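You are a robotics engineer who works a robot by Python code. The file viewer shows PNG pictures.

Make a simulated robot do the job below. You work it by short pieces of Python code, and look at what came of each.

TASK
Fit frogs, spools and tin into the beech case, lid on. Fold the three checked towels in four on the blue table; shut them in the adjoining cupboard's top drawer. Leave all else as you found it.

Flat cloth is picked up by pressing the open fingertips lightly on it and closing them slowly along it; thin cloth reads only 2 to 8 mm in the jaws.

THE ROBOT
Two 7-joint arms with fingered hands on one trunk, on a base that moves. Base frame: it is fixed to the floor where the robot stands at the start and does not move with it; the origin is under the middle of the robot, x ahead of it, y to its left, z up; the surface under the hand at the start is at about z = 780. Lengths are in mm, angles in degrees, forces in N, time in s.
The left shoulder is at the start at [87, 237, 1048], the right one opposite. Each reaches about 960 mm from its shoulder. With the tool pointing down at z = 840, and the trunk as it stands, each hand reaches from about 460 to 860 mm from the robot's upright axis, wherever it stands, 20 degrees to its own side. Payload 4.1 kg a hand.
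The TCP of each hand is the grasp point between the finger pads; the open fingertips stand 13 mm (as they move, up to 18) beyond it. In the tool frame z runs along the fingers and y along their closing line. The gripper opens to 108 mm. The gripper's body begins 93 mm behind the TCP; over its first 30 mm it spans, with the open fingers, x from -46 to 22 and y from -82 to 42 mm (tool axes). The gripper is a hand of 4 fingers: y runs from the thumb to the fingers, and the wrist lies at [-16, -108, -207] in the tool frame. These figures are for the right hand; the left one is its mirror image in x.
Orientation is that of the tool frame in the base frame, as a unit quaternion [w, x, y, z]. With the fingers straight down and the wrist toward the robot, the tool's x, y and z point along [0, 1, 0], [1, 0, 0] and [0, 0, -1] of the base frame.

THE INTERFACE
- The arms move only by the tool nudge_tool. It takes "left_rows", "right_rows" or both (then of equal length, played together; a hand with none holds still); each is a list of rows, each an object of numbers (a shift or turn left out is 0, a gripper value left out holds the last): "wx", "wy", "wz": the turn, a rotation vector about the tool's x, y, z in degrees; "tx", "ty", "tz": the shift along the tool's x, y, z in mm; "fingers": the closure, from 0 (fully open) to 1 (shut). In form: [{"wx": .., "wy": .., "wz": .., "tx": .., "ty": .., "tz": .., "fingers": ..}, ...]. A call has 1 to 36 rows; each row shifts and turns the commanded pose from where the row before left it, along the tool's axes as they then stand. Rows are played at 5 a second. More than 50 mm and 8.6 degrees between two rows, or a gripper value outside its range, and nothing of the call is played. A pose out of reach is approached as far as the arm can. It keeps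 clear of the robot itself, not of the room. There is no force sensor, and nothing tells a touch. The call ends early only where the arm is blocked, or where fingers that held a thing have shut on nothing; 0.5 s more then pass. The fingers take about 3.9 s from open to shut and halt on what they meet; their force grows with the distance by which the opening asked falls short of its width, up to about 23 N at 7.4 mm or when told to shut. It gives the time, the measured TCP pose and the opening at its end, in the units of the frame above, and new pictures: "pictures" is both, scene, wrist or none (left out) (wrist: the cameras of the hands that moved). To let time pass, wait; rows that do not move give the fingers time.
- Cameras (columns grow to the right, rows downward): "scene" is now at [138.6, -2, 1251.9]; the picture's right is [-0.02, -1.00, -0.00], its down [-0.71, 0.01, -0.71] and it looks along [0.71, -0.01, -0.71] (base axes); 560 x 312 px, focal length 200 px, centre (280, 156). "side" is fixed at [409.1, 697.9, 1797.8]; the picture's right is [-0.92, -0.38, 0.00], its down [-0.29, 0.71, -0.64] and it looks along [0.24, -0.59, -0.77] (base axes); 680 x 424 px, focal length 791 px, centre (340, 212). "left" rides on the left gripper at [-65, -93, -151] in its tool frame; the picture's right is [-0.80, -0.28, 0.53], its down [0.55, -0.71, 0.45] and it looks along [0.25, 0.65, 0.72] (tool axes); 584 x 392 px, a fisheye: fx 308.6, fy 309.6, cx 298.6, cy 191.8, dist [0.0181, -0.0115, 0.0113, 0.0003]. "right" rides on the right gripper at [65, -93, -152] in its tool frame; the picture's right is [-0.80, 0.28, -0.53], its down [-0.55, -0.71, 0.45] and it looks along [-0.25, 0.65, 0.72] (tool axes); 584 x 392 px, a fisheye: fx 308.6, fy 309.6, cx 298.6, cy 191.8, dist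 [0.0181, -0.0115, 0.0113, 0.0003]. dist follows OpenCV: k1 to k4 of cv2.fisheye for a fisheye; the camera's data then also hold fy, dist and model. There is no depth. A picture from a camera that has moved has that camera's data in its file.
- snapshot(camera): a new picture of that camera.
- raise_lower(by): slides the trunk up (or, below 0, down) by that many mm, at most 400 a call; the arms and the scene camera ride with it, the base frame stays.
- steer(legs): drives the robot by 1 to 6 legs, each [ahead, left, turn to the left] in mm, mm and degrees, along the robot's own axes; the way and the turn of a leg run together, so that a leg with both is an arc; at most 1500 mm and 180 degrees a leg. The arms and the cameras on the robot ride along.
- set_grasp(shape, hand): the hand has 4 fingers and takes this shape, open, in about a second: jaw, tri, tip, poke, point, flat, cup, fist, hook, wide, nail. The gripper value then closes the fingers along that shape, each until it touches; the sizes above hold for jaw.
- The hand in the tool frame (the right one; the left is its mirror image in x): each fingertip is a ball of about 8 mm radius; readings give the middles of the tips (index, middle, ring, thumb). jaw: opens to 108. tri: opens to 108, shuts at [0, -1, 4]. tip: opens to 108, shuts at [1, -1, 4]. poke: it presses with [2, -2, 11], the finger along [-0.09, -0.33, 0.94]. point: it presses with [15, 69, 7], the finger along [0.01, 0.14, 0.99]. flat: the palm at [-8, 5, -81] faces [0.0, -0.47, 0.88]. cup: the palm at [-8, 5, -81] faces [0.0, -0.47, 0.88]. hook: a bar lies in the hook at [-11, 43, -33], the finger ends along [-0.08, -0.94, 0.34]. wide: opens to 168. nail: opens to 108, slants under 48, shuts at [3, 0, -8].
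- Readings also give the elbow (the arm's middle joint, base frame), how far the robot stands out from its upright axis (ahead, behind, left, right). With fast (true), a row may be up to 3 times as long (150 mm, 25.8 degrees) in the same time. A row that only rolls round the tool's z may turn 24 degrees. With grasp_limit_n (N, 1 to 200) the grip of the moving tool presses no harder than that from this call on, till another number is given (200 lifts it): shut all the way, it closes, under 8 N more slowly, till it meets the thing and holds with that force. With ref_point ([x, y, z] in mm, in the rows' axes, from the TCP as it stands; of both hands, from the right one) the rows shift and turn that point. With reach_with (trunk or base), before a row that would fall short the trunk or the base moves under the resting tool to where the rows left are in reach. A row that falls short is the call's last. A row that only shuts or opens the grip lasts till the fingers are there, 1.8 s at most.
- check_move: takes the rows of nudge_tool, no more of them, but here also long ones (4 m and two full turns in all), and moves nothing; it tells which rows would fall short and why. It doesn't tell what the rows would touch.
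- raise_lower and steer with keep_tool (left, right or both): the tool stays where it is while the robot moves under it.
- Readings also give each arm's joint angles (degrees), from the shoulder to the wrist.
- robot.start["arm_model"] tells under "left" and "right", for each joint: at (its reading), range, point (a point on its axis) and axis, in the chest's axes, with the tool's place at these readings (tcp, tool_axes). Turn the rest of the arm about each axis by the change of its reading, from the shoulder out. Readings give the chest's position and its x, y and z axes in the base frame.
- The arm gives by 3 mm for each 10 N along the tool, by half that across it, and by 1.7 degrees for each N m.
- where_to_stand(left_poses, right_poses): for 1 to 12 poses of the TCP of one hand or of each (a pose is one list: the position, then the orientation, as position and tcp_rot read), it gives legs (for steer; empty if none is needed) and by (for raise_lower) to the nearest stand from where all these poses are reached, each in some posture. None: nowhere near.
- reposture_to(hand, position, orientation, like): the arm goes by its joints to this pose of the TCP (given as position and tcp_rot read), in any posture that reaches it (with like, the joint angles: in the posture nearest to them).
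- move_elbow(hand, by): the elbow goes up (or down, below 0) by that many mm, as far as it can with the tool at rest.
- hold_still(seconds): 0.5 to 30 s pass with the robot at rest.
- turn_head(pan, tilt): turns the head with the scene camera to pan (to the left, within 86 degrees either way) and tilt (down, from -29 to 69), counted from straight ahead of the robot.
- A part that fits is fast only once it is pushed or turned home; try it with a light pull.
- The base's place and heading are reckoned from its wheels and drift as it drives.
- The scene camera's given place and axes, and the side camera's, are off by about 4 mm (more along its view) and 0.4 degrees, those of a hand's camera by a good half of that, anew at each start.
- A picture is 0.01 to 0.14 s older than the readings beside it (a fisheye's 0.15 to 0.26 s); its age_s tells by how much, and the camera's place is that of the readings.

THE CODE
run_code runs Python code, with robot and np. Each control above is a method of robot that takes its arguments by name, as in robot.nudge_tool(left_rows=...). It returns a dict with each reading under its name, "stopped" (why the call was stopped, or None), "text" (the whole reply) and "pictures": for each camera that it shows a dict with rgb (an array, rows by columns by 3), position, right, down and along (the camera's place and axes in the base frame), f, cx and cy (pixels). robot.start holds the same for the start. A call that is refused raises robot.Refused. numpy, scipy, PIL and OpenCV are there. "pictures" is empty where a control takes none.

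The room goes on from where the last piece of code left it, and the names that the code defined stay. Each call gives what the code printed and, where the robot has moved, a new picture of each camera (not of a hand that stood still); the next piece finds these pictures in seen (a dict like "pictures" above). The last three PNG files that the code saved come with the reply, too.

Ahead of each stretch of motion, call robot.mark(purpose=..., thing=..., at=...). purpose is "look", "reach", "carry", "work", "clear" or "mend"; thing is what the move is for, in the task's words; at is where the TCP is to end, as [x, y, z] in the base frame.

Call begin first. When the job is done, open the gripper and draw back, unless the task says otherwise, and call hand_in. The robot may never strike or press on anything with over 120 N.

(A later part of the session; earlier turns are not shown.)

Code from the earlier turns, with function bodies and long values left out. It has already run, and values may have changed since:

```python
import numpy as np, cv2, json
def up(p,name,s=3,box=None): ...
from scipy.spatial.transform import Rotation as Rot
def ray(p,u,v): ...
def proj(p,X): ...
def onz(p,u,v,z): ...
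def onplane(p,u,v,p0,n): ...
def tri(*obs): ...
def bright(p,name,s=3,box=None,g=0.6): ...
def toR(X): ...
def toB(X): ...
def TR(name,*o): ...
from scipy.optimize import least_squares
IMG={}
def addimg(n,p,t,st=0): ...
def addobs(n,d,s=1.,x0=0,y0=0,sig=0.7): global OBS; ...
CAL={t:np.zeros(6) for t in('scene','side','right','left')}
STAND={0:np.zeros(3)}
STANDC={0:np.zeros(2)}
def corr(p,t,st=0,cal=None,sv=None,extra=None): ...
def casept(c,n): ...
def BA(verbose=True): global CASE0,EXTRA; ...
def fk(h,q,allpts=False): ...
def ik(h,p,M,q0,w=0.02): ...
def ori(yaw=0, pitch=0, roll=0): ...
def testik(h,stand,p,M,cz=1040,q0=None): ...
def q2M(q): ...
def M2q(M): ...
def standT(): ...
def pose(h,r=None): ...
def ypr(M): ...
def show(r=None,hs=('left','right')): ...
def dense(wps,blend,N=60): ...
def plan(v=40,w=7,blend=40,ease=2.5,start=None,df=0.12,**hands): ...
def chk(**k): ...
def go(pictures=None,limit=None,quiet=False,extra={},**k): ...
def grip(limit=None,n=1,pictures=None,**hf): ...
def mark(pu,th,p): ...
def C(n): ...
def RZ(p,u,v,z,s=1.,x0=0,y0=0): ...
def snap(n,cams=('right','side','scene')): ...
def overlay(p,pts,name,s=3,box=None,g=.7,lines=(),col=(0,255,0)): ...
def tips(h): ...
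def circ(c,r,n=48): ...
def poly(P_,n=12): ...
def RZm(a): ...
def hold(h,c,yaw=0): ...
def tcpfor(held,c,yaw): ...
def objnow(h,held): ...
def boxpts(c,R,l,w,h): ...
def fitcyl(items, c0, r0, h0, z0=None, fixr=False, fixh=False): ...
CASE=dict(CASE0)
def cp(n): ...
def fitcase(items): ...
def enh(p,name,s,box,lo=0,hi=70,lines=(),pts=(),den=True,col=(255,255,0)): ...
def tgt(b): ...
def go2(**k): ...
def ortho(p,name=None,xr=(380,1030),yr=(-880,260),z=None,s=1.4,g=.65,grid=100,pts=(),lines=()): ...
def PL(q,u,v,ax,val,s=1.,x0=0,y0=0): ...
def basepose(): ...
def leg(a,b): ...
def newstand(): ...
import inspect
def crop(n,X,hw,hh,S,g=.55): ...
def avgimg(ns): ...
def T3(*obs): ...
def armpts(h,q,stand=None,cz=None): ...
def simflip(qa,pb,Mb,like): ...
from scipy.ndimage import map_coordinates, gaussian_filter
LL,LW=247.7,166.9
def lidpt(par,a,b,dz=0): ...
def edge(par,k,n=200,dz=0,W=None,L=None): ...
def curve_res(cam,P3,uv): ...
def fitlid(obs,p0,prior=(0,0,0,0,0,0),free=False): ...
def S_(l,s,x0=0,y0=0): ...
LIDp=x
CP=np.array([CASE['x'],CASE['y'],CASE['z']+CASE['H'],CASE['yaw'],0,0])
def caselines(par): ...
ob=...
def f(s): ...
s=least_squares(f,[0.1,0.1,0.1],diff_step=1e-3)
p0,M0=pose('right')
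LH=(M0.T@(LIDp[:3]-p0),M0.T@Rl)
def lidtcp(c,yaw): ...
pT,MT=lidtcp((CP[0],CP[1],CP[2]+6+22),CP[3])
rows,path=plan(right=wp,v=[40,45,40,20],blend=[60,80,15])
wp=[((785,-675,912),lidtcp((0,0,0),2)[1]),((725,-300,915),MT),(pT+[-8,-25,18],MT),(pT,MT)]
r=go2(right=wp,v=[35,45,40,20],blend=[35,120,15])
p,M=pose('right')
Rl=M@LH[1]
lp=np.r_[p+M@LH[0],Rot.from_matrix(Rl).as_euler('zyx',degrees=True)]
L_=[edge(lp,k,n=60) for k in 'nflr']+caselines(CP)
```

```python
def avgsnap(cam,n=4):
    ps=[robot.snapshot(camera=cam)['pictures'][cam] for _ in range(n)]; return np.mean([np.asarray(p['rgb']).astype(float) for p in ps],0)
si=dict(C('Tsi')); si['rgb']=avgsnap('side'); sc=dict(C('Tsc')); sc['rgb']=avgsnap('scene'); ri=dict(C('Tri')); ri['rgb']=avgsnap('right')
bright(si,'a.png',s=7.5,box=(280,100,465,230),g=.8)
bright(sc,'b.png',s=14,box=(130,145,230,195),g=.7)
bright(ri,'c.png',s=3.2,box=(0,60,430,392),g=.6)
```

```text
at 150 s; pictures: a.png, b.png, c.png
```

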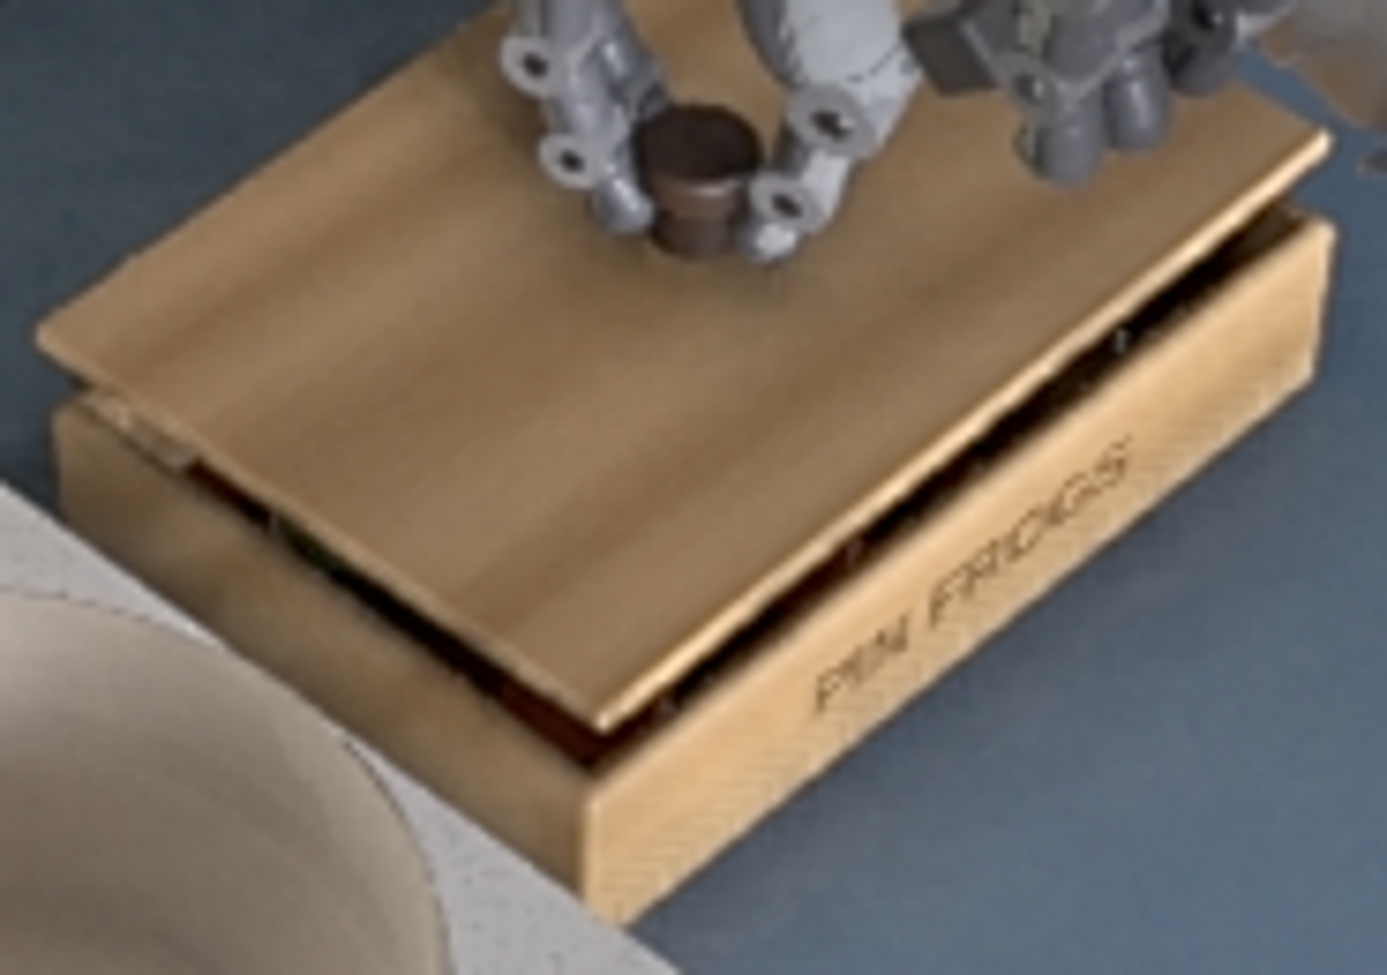

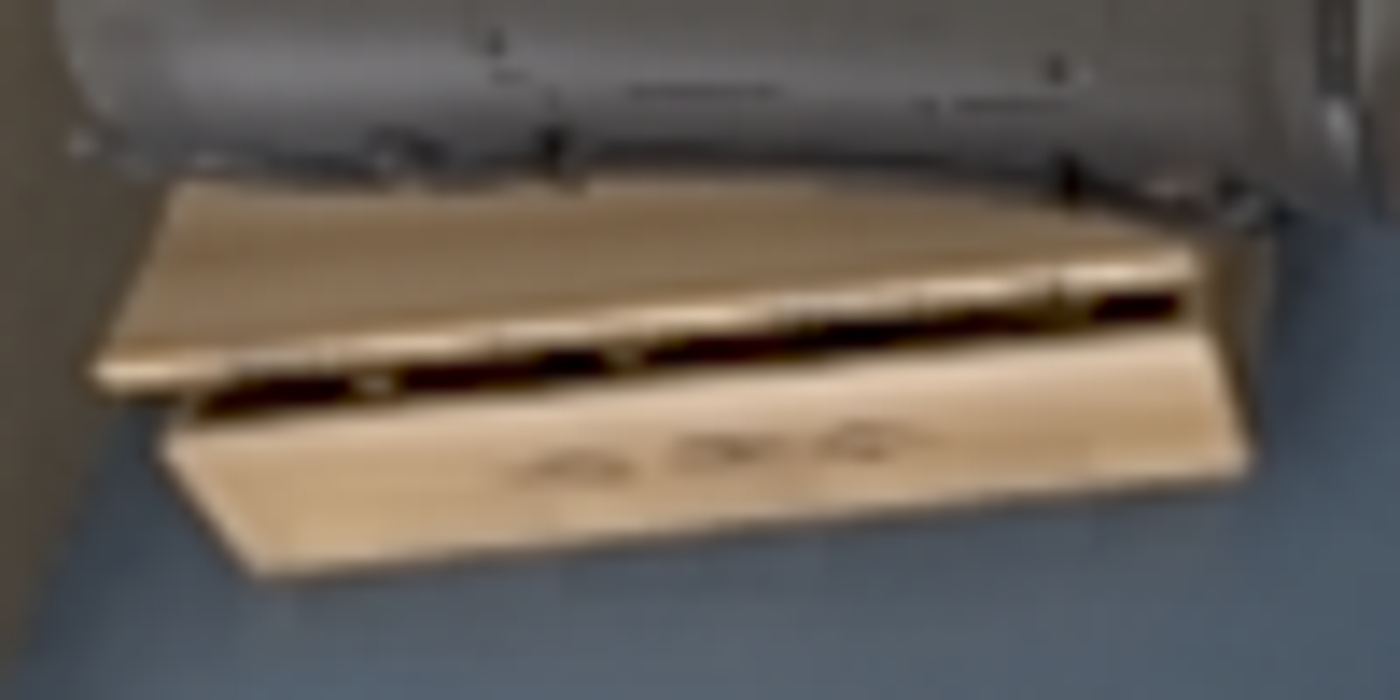

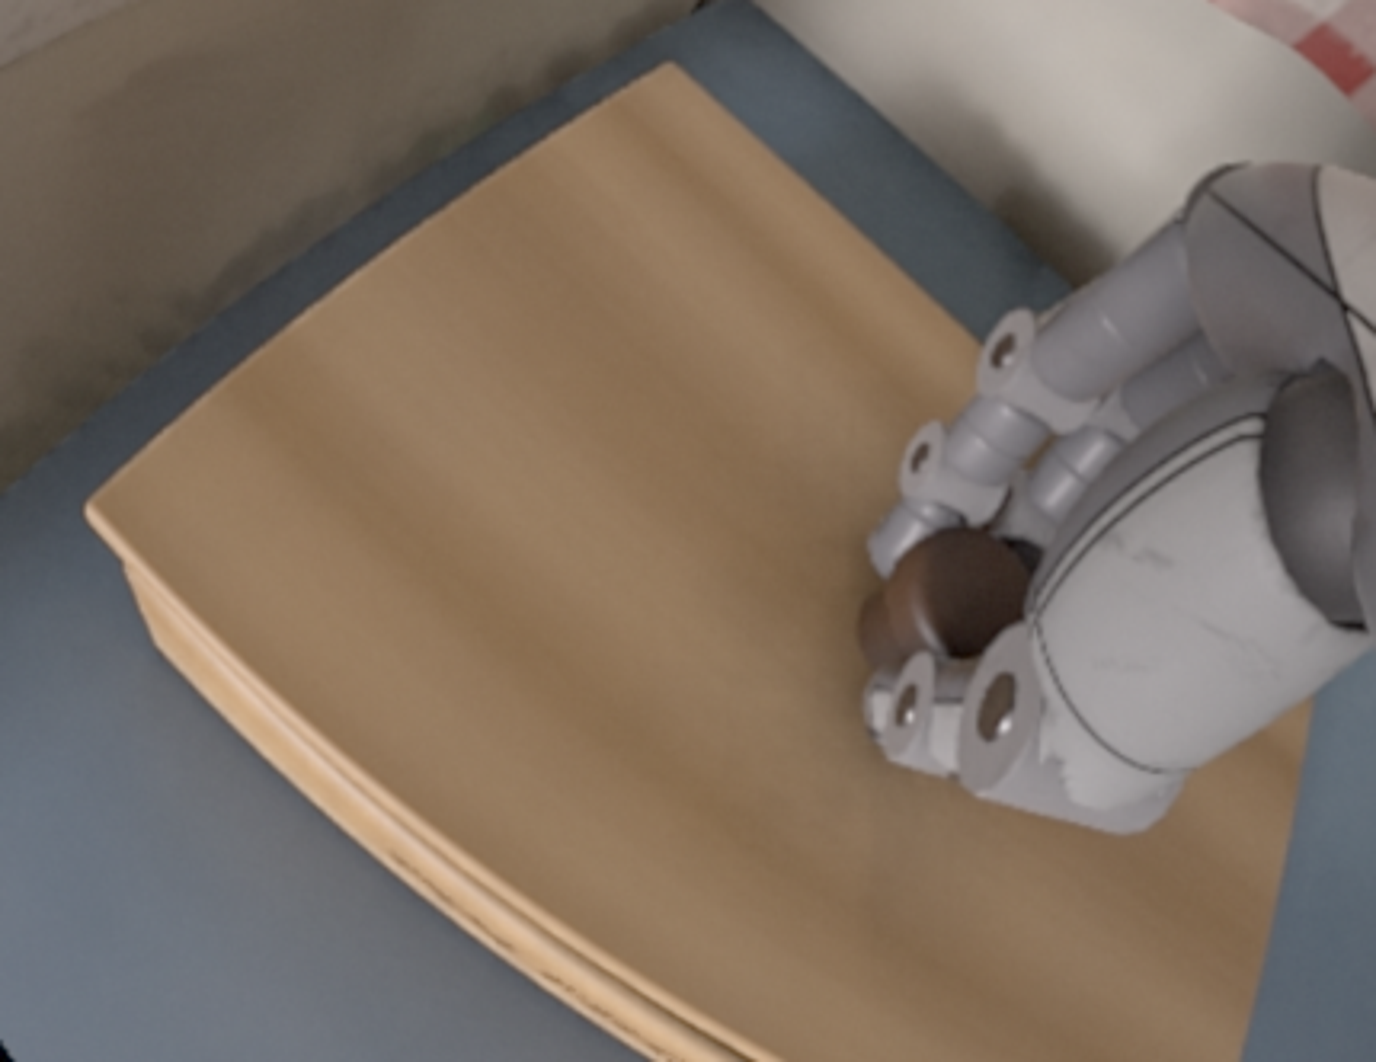

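```python
def vedge(par,sx,sy,z0,z1,W=None,L=None):
    W=W or LW; L=L or LL; return np.array([lidpt(par,sx*W/2,sy*L/2,z)[0] for z in np.linspace(z0,z1,30)])
def shiftcam(c,d):
    q=dict(c); q['position']=c['position']+toB(np.array(d,float)); return q
A_=(7.5,280,100);B_=(14,130,145);R_=(3.2,0,60)
def res_all(x):
    lp=x[:6]; t=x[6]; s_=shiftcam(si,x[7:10]); c_=shiftcam(sc,x[10:13]); r_=shiftcam(ri,x[13:16]); o=[]
    def E(c,P3,l,K,w=1): o.extend(w*curve_res(c,P3,np.array(S_(l,*K))))
    E(s_,edge(lp,'f'),[(60,310),(250,180),(480,15)],A_);E(s_,edge(lp,'r'),[(1260,95),(1315,127)],A_)
    E(s_,edge(lp,'n',dz=-t),[(640,707),(950,450),(1300,172)],A_);E(s_,edge(lp,'l',dz=-t),[(70,370),(330,542),(580,722)],A_)
    E(s_,vedge(lp,1,1,10,-15),[(35,340)],A_);E(s_,vedge(lp,-1,-1,10,-15),[(1334,142)],A_);E(s_,vedge(lp,-1,1,10,-15),[(600,722)],A_)
    E(s_,vedge(CP,1,1,5,-55),[(51,425),(58,495)],A_);E(s_,vedge(CP,-1,-1,5,-55),[(1337,240),(1315,368)],A_);E(s_,vedge(CP,-1,1,5,-55),[(588,805),(586,885)],A_)
    E(s_,edge(CP,'n',dz=-50),[(660,905),(1000,628),(1300,385)],A_)
    E(s_,edge(CP,'n',W=LW-13),[(660,727),(950,495),(1240,262)],A_);E(s_,edge(CP,'l',L=LL-13),[(230,507),(520,725)],A_)
    E(r_,edge(lp,'l'),[(110,482),(370,262),(650,70)],R_);E(r_,edge(lp,'f'),[(690,75),(830,205),(970,335)],R_);E(r_,edge(lp,'r'),[(1311,715),(1283,880),(1246,1050)],R_)
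    E(r_,edge(lp,'n',dz=-t),[(110,545),(400,826),(740,1055)],R_);E(r_,edge(CP,'n',dz=-50),[(175,665),(400,876),(640,1055)],R_);E(r_,vedge(CP,-1,1,5,-55),[(124,568),(152,638)],R_)
    E(c_,edge(lp,'l'),[(165,205),(108,345)],B_);E(c_,edge(lp,'n',dz=-t),[(130,392),(640,342),(1150,287)],B_)
    E(c_,vedge(lp,-1,1,10,-15),[(90,375)],B_);E(c_,vedge(lp,-1,-1,10,-15),[(1197,265)],B_)
    E(c_,edge(CP,'n',dz=-50),[(280,580),(1230,477)],B_);E(c_,vedge(CP,-1,1,5,-55),[(162,458),(248,570)],B_);E(c_,vedge(CP,-1,-1,5,-55),[(1205,340),(1250,460)],B_)
    return np.r_[o,x[7:16]*.25]
s=least_squares(res_all,np.r_[lp,5,np.zeros(9)+.01],diff_step=None,x_scale=1.,jac='3-point'); np.set_printoptions(linewidth=200)
print(s.x.round(2)); print(s.fun.round(1)); print('rel',s.x[:6]-CP)
```

```text
[765.1  62.  862.5   0.2  -0.    1.8   6.3   2.9  -2.1  -2.3   3.4   0.2   1.5   1.1   0.5   1.6]
[-0.1  0.2 -0.2 -0.  -0.   0.5 -0.5 -0.3  0.3 -0.5  0.3 -0.5  0.9 -0.2 -0.7 -0.6  0.8  0.4 -0.3 -0.4  0.6  0.2 -0.1  0.6  0.  -0.6 -0.5 -0.1 -0.3  0.1  0.5 -0.2  0.2 -0.   0.6  0.  -0.4 -1.   0.7
  0.3 -0.6 -0.2  1.4  0.4 -0.   0.2 -0.2  0.3  0.3 -0.1 -0.2  0.7  0.1 -0.2 -0.4 -0.3 -0.1  0.3  0.7 -0.5 -0.6  0.8  0.1  0.4  0.3  0.1  0.4]
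rel [ 0.8  2.9 29.9  1.8 -0.   1.8]
at 150 s; pictures: none, as the robot has not moved
```

```python
def refine(c,l,K,n=14,rng=1.6,ch='R'):
    a=np.asarray(c['rgb']).astype(float); im=a[...,0] if ch=='R' else a[...,0]-a[...,2]
    P=np.array(S_(l,*K)); t=np.r_[0,np.cumsum(np.linalg.norm(np.diff(P,axis=0),axis=1))]
    deg=min(2,len(P)-1); fx=np.polyfit(t,P[:,0],deg);fy=np.polyfit(t,P[:,1],deg); out=[]
    for s_ in np.linspace(0,t[-1],n):
        p=np.array([np.polyval(fx,s_),np.polyval(fy,s_)]); d=np.array([np.polyval(np.polyder(fx),s_),np.polyval(np.polyder(fy),s_)]); d/=np.linalg.norm(d); nn=np.array([-d[1],d[0]])
        ss=np.arange(-rng-.5,rng+.51,.1); al=np.linspace(-2,2,9)
        G=p[None,None]+ss[:,None,None]*nn+al[None,:,None]*d
        pr=map_coordinates(im,[G[...,1]-.5,G[...,0]-.5],order=3,mode='nearest').mean(1); g=np.abs(pr[10:]-pr[:-10]); k=np.argmax(g)
        out.append(p+nn*ss[k+5])
    return np.array(out)
EO=[('si','L','f',0,refine(si,[(60,310),(250,180),(480,15)],A_)),('si','L','r',0,refine(si,[(1265,98),(1305,121)],A_,3)),
('si','L','n',1,refine(si,[(650,700),(950,450),(1290,180)],A_)),('si','L','l',1,refine(si,[(220,470),(400,592),(570,714)],A_,8)),
('si','C','n',-50,refine(si,[(660,905),(1000,628),(1290,393)],A_)),('si','Ci','n',0,refine(si,[(660,727),(950,495),(1230,270)],A_,rng=2)),('si','Ci','l',0,refine(si,[(230,507),(520,725)],A_,8,rng=2)),
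('ri','L','l',0,refine(ri,[(110,482),(370,262),(650,70)],R_,rng=2.5)),('ri','L','f',0,refine(ri,[(690,75),(830,205),(960,326)],R_,8,rng=2.5)),('ri','L','r',0,refine(ri,[(1311,725),(1283,880),(1249,1040)],R_,8,rng=2.5)),
('ri','C','n',-50,refine(ri,[(175,665),(400,876),(630,1048)],R_,rng=2.5)),
('sc','L','n',1,refine(sc,[(140,391),(640,342),(1150,287)],B_,rng=1)),('sc','C','n',-50,refine(sc,[(290,579),(1220,478)],B_)),('sc','L','l',0,refine(sc,[(160,220),(112,335)],B_,3))]
def res_all(x):
    lp=x[:6]; t=x[6]; cams={'si':shiftcam(si,x[7:10]),'sc':shiftcam(sc,x[10:13]),'ri':shiftcam(ri,x[13:16])}; o=[]; cp_=CP+[0,0,0,x[16],0,0]; wl=x[17]
    for cn,ob_,k,dz,uv in EO:
        P3=edge(lp,k,dz=-t*dz) if ob_=='L' else edge(cp_,k,dz=dz) if ob_=='C' else edge(cp_,k,W=LW-2*wl if k=='n' else None,L=LL-2*wl if k=='l' else None)
        o.append(curve_res(cams[cn],P3,uv)*.6)
    def E(c,P3,l,K,w=1): o.append(w*curve_res(cams[c],P3,np.array(S_(l,*K))))
    E('si',vedge(lp,1,1,10,-15),[(35,340)],A_);E('si',vedge(lp,-1,-1,10,-15),[(1334,142)],A_);E('si',vedge(lp,-1,1,10,-15),[(600,722)],A_)
    E('si',vedge(cp_,1,1,5,-55),[(51,425),(58,495)],A_);E('si',vedge(cp_,-1,-1,5,-55),[(1337,240),(1315,368)],A_);E('si',vedge(cp_,-1,1,5,-55),[(588,805),(586,885)],A_)
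    E('ri',edge(lp,'n',dz=-t),[(100,532),(400,826),(740,1055)],R_);E('ri',vedge(cp_,-1,1,5,-55),[(124,568),(152,638)],R_,.5)
    E('sc',vedge(lp,-1,1,10,-15),[(90,375)],B_);E('sc',vedge(lp,-1,-1,10,-15),[(1197,265)],B_);E('sc',vedge(cp_,-1,1,5,-55),[(162,458),(248,570)],B_);E('sc',vedge(cp_,-1,-1,5,-55),[(1205,340),(1250,460)],B_)
    o.append(x[7:16]*.3); res_all.o=o
    return np.concatenate(o)
s=least_squares(res_all,np.r_[lp,5,np.zeros(9)+.01,.01,6.5],x_scale=1.,jac='3-point',loss='soft_l1',f_scale=.4); res_all(s.x)
print(s.x.round(2))
for e_,o in zip(EO+[None]*20,res_all.o): print(e_[:3] if e_ else '',o.round(1))
print('rel',s.x[:6]-CP-[0,0,0,s.x[16],0,0])
```

```text
[765.7  62.3 861.6   0.   -0.3   1.6   6.8   2.4   0.1  -1.4   2.1   0.1   0.2   1.5   0.2   1.4  -0.3   4.5]
('si', 'L', 'f') [ 0.   0.1 -0.1  0.   0.   0.1 -0.  -0.   0.  -0.  -0.  -0.1 -0.2 -0.1]
('si', 'L', 'r') [-0.  -0.1 -0. ]
('si', 'L', 'n') [ 0.1  0.1  0.1  0.  -0.  -0.  -0.  -0.1 -0.1 -0.1 -0.1 -0.1 -0.1 -0.2]
('si', 'L', 'l') [ 0.2  0.1  0.1  0.1  0.1 -0.  -0.1 -0.2]
('si', 'C', 'n') [ 0.2  0.2  0.1  0.1  0.1  0.1  0.1  0.1 -0.   0.   0.  -0.1 -0.1 -0.1]
('si', 'Ci', 'n') [ 0.3  0.3  0.3  0.4  0.2  0.3  0.2  0.2  0.2  0.2  0.1  0.1  0.1 -0.1]
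('si', 'Ci', 'l') [-0.3 -0.2 -0.5 -0.5 -0.4 -0.5 -0.5 -0.4]
('ri', 'L', 'l') [-0.  -0.  -0.1  0.  -0.1  0.1  0.  -0.  -0.   0.  -0.1 -0.   0.  -0.1]
('ri', 'L', 'f') [ 0.1  0.  -0.  -0.1 -0.1 -0.1 -0.1 -0.2]
('ri', 'L', 'r') [ 0.3  0.3  0.2  0.1  0.  -0.  -0.1 -0.1]
('ri', 'C', 'n') [-0. -0. -0.  0. -0.  0. -0.  0.  0. -0.  0. -0.  0.  0.]
('sc', 'L', 'n') [ 0.   0.1  0.  -0.   0.1 -0.1  0.  -0.   0.1 -0.  -0.  -0.1 -0.2  0. ]
('sc', 'C', 'n') [ 0.1  0.   0.   0.   0.   0.  -0.1 -0.  -0.1 -0.  -0.2 -0.  -0.2 -0.1]
('sc', 'L', 'l') [-0.1 -0.2 -0.2]
 [-0.9]
 [0.8]
 [-0.1]
 [-1.4 -1.3]
 [ 0.2 -0.1]
 [-0.4 -0.5]
 [-0.7  1.1  0.3]
 [ 0.1 -0.1]
 [-0.5]
 [0.9]
 [-0.7 -0.5]
 [0.  0.4]
 [ 0.7  0.  -0.4  0.6  0.   0.1  0.5  0.1  0.4]
rel [ 1.4  3.2 29.   1.9 -0.3  1.6]
at 150 s; pictures: none, as the robot has not moved
```

```python
def setLH(lp):
    global LH
    p0,M0=pose('right'); LH=(M0.T@(lp[:3]-p0),M0.T@Rot.from_euler('zyx',lp[3:6],degrees=True).as_matrix())
setLH(s.x[:6]-[0,0,0,s.x[16]+0.1,0,0])
pT,MT=lidtcp((CP[0],CP[1],CP[2]+6.5+5.5+3),CP[3]); print(pT,ypr(MT))
r=go2(right=[(pT,MT)],v=6,w=1.5)
snap('U',cams=('right','side','scene'))
si=dict(C('Usi')); si['rgb']=avgsnap('side'); sc=dict(C('Usc')); sc['rgb']=avgsnap('scene'); ri=dict(C('Uri')); ri['rgb']=avgsnap('right')
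bright(si,'a.png',s=7.5,box=(280,100,465,230),g=.8)
bright(sc,'b.png',s=14,box=(130,145,230,195),g=.7)
p,M=pose('right'); lp=np.r_[p+M@LH[0],Rot.from_matrix(M@LH[1]).as_euler('zyx',degrees=True)]; print(lp,r['right_fingertips'])
overlay(shiftcam(ri,s.x[13:16]),[],'c.png',s=3.2,box=(0,60,430,392),g=.6,lines=[edge(lp,k,n=60) for k in 'flr']+[edge(CP,'n',n=60,dz=-50)])
```

```text
[764.7  58.2 858.1] [ 5.9  2.  -3.6]
right [763.5  57.2 858.4] ypr [ 5.6  1.9 -3.5] w 14.1 q [ 85.9  -6.8 -82.5  47.8  46.7 -68.2  77. ] elb [ 462.2 -247.4 1096. ]
t 152.1 stopped None chest [  37.7 -188.3 1150.1]
[763.1  58.1 847.9  -1.8   0.1   0. ] [[9.4, 12.2, 4.4], [-10.6, 11.6, 3.6], [-26.2, -4.2, -70.5], [-0.3, -18.1, 3.5]]
at 152 s; pictures: scene, right, side, a.png, b.png, c.png
```

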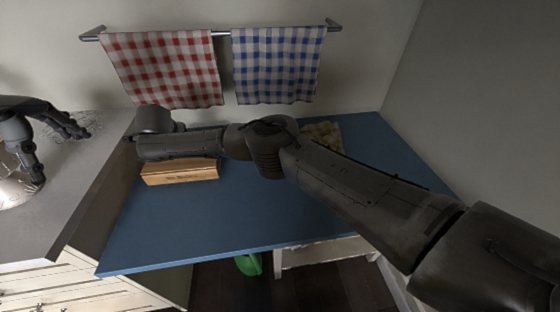

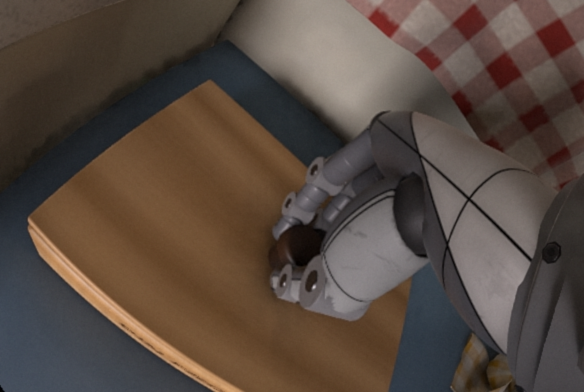

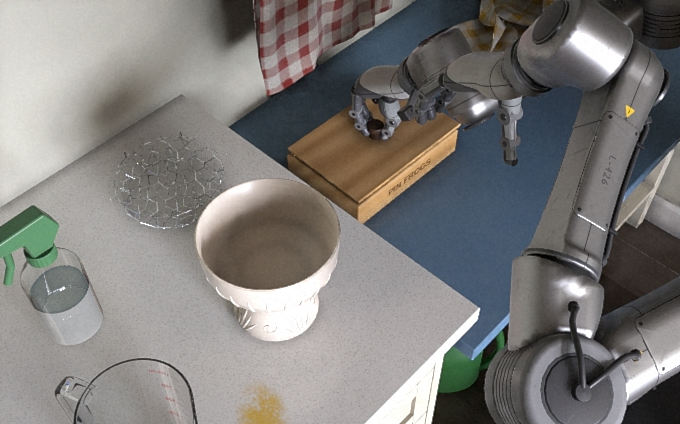

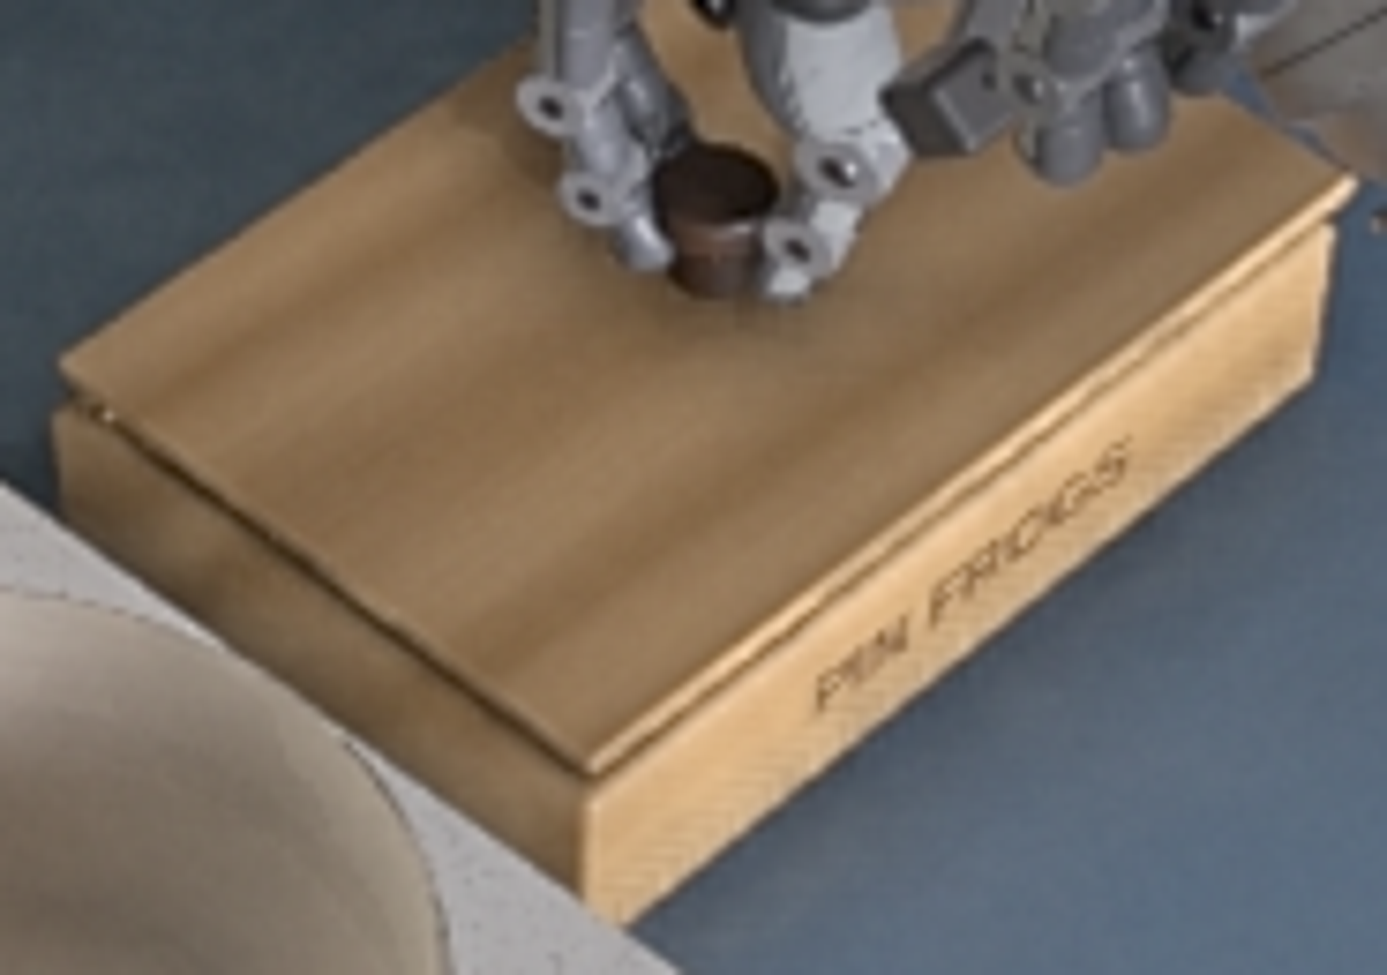

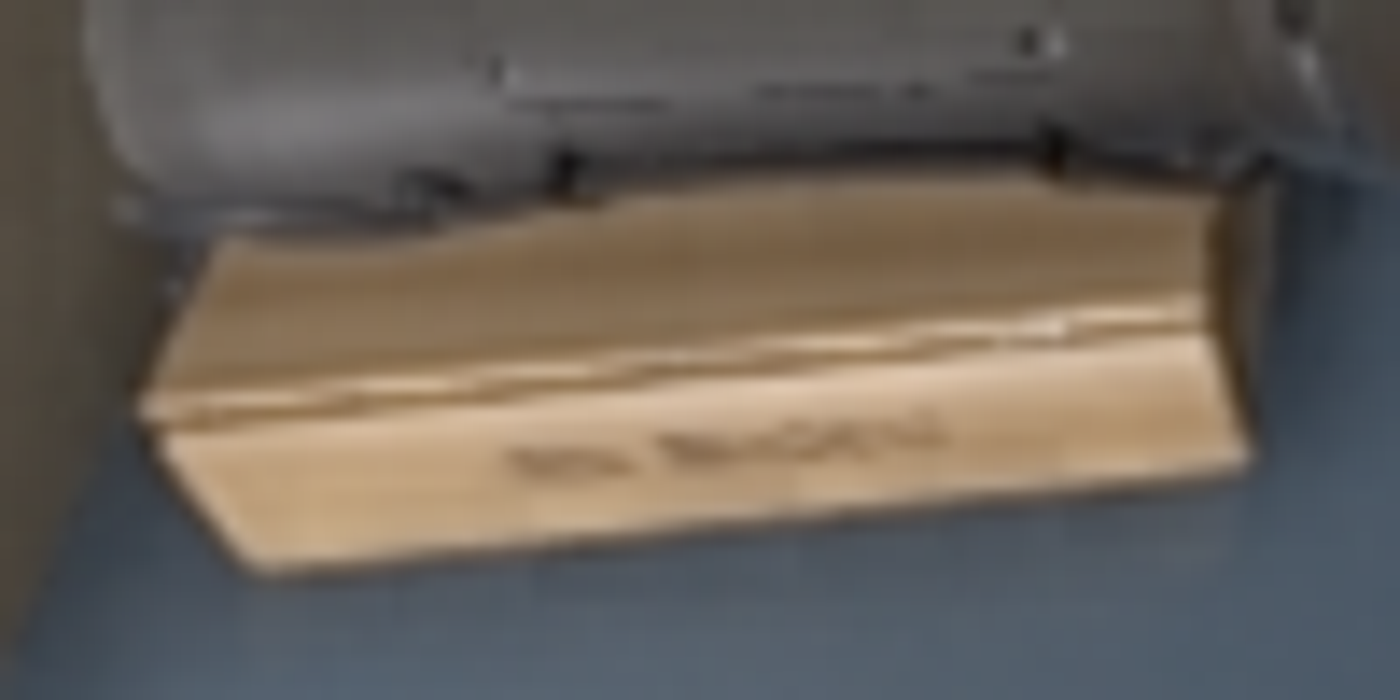

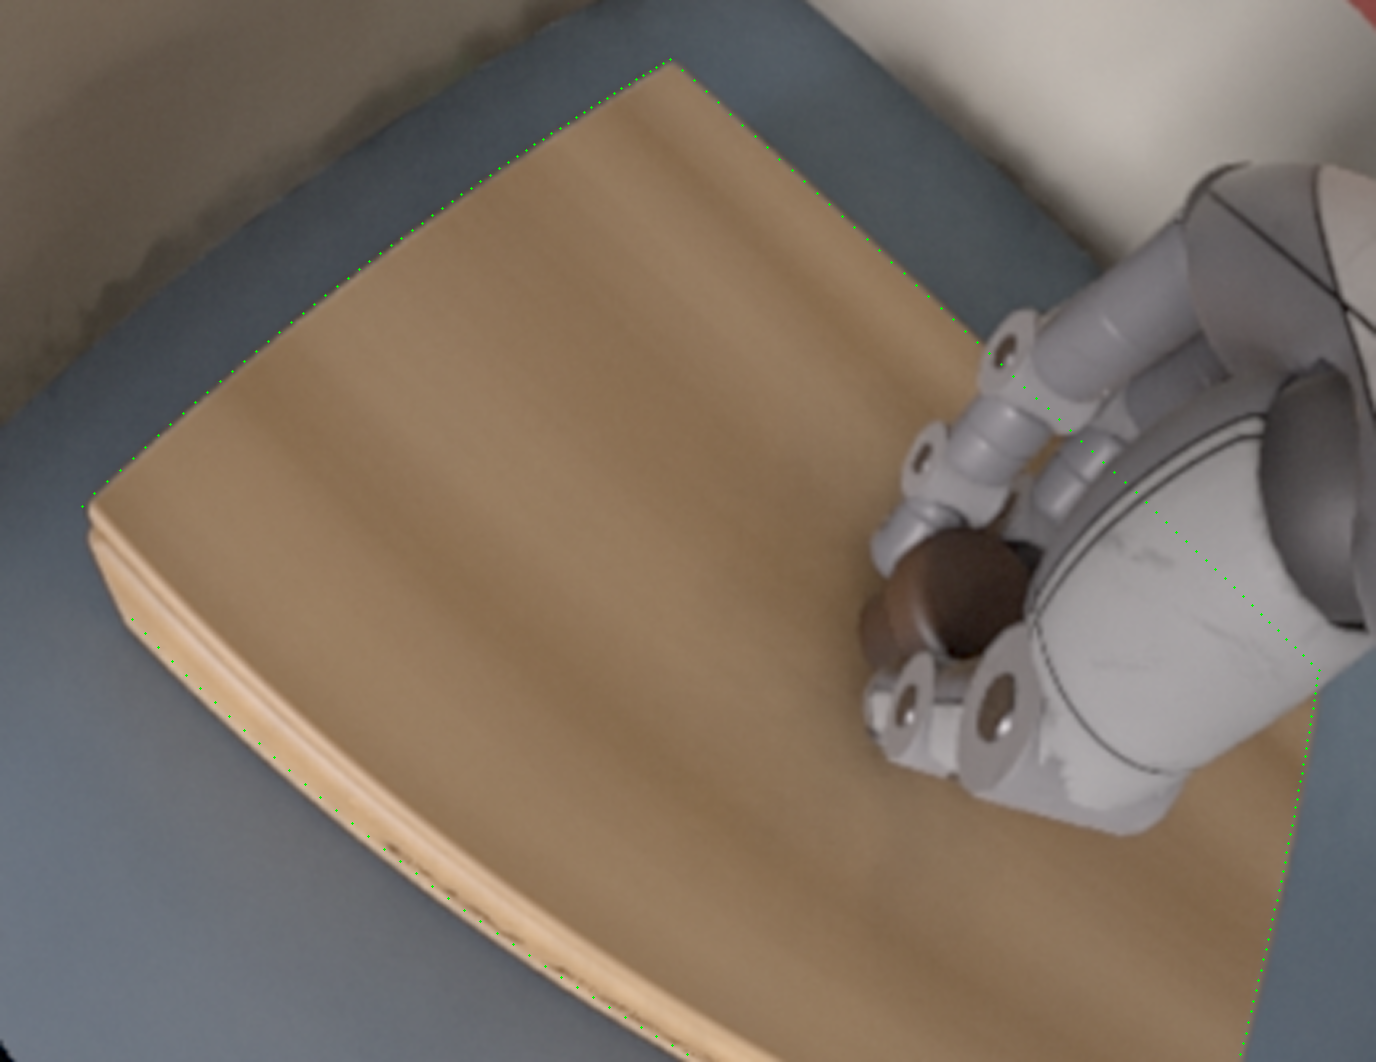

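```python
p,M=pose('right'); M2=RZm(.35)@M
mark('carry','lid',p+[1.2,2,-11])
r=go2(right=[(p+[1.2,2.0,-1.5],M2),(p+[1.2,2.0,-10.5],M2)],v=[2,3],w=1,blend=.5,ease=1)
snap('V',cams=('right','side','scene'))
si=dict(C('Vsi')); si['rgb']=avgsnap('side'); sc=dict(C('Vsc')); sc['rgb']=avgsnap('scene')
bright(si,'a.png',s=7.5,box=(280,100,465,230),g=.8)
bright(sc,'b.png',s=14,box=(130,145,230,195),g=.7)
bright(C('Vri'),'c.png',s=3.2,box=(0,60,430,392),g=.6)
print(r['right_fingertips'])
```

```text
right [765.  59. 851.] ypr [ 6.2  1.8 -3.5] w 14.1 q [ 90.4  -6.8 -92.9  47.1  56.7 -62.7  80.2] elb [ 462.  -241.1 1116. ]
t 153.8 stopped None chest [  36.6 -188.5 1149. ]
[[11.0, 10.8, 4.5], [-8.8, 10.1, 3.8], [-26.2, -4.2, -70.5], [-1.1, -19.5, 2.5]]
at 154 s; pictures: scene, right, side, a.png, b.png, c.png
```

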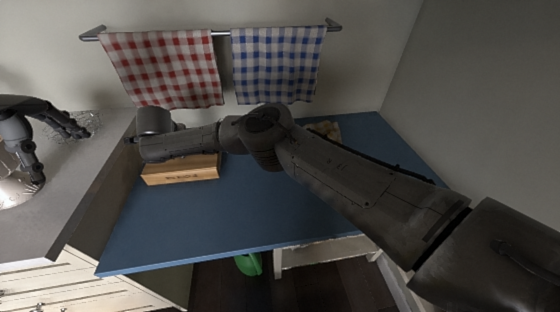

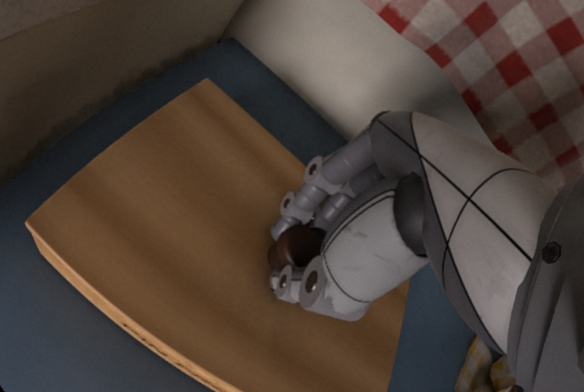

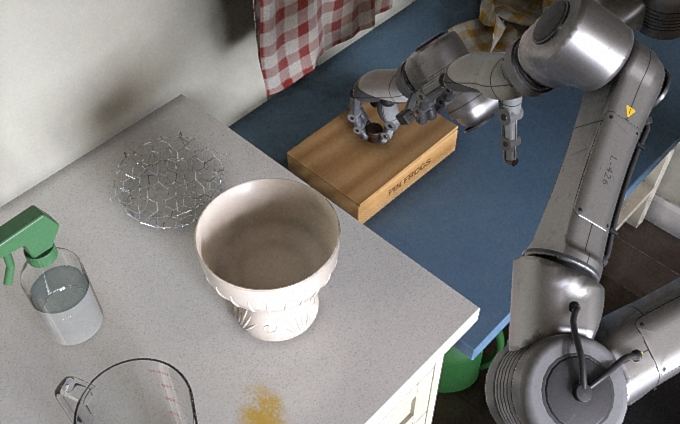

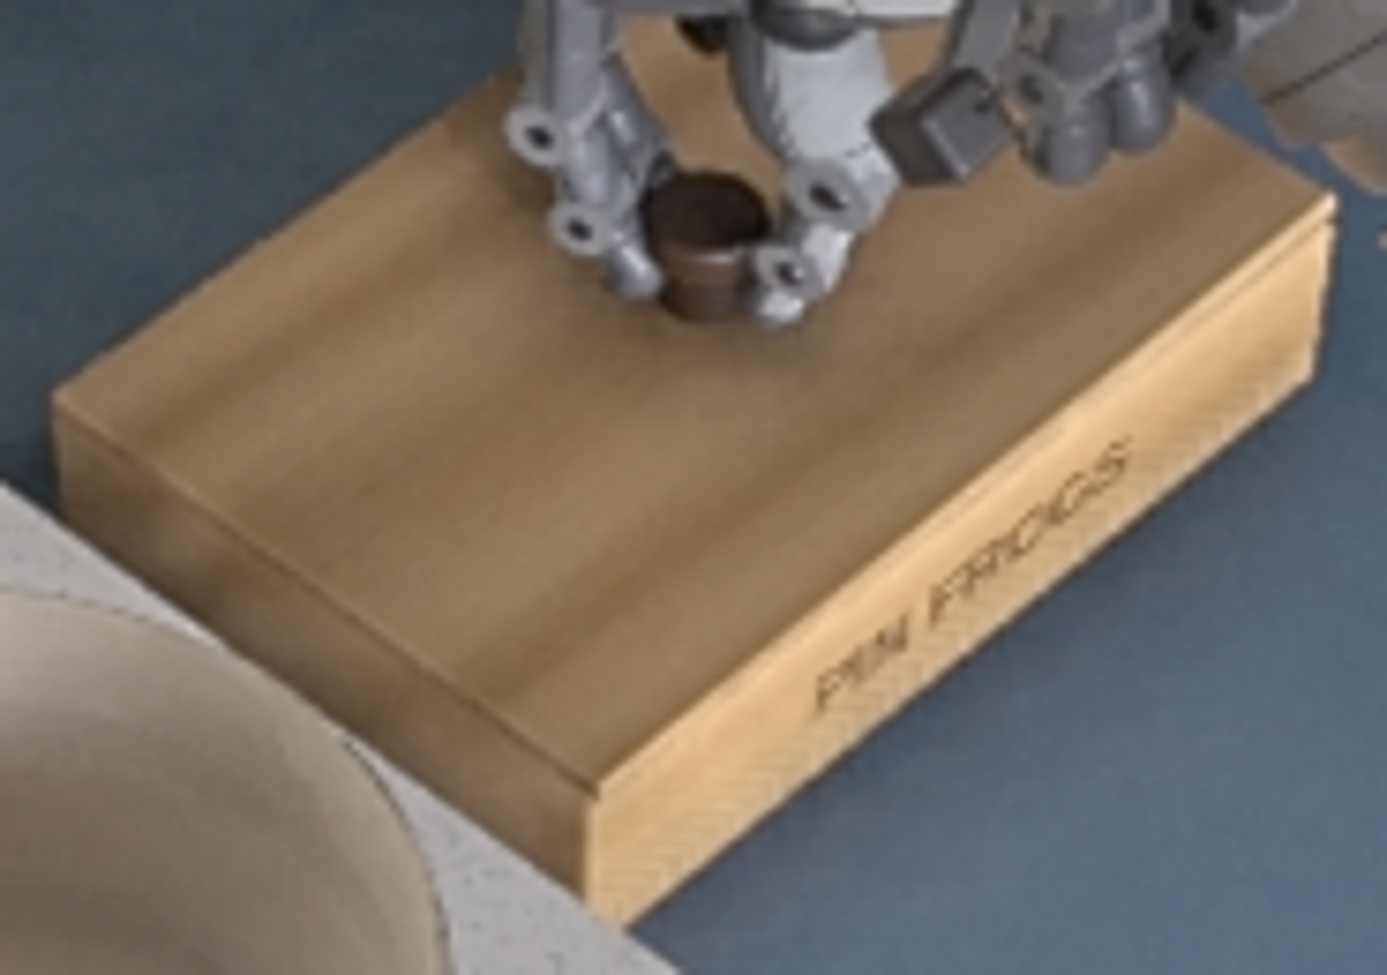

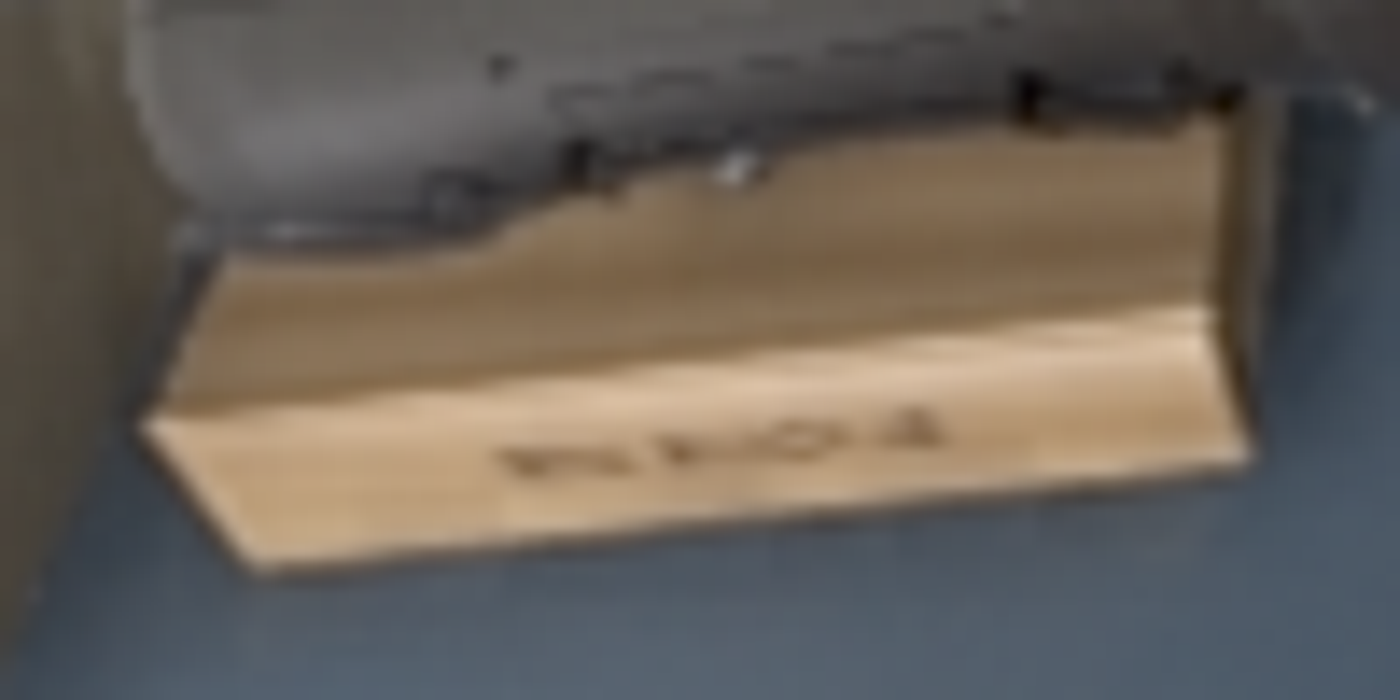

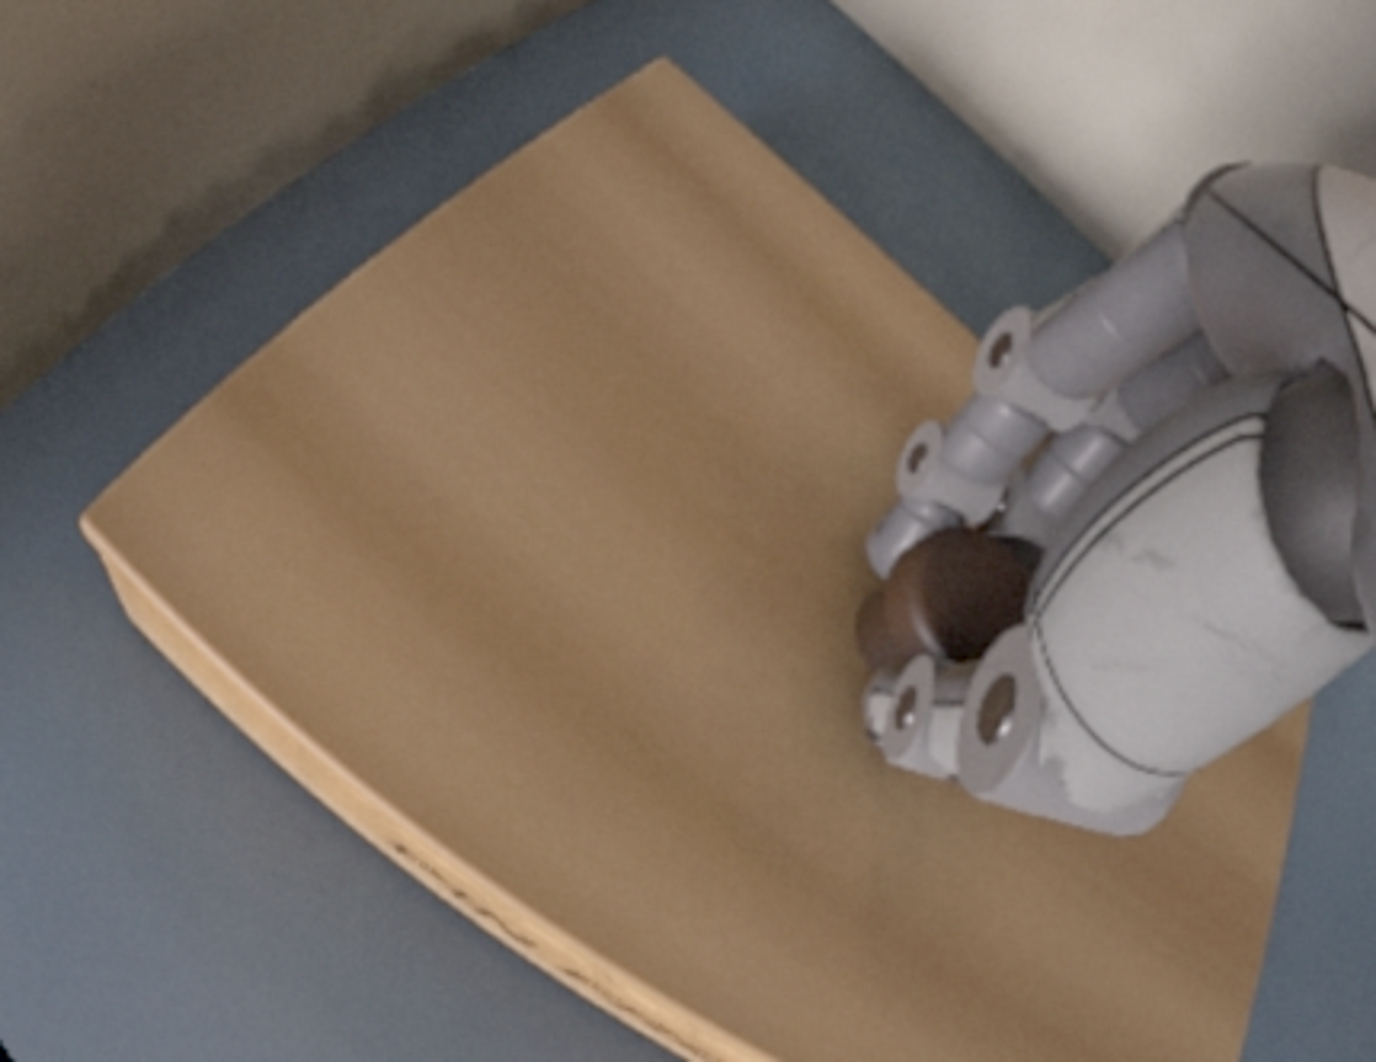

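```python
p,M=pose('right'); M2=Rot.from_euler('x',1.2,degrees=True).as_matrix()@M; print(ypr(M2))
mark('work','lid',p+[0,0,-2])
r=go2(right=[(p+[0,0,-8],M2)],v=2.5,w=1,ease=1)
snap('W',cams=('right','side','scene'))
si=dict(C('Wsi')); si['rgb']=avgsnap('side'); sc=dict(C('Wsc')); sc['rgb']=avgsnap('scene')
bright(si,'a.png',s=7.5,box=(280,100,465,230),g=.8)
bright(sc,'b.png',s=14,box=(130,145,230,195),g=.7)
bright(C('Wri'),'c.png',s=3.2,box=(0,60,430,392),g=.6)
print(r['right_fingertips'])
```

```text
[ 6.1  1.9 -2.3]
right [764.   58.8 850.5] ypr [ 6.6  2.  -2.5] w 14.7 q [ 89.8  -6.1 -92.6  47.9  55.9 -61.7  80.5] elb [ 464.7 -245.4 1114. ]
t 155.3 stopped None chest [  34.1 -189.4 1149. ]
[[10.5, 12.0, 3.1], [-11.2, 11.6, 4.8], [-26.2, -4.2, -70.5], [-0.3, -16.8, 1.9]]
at 155 s; pictures: scene, side, a.png, b.png, c.png
```

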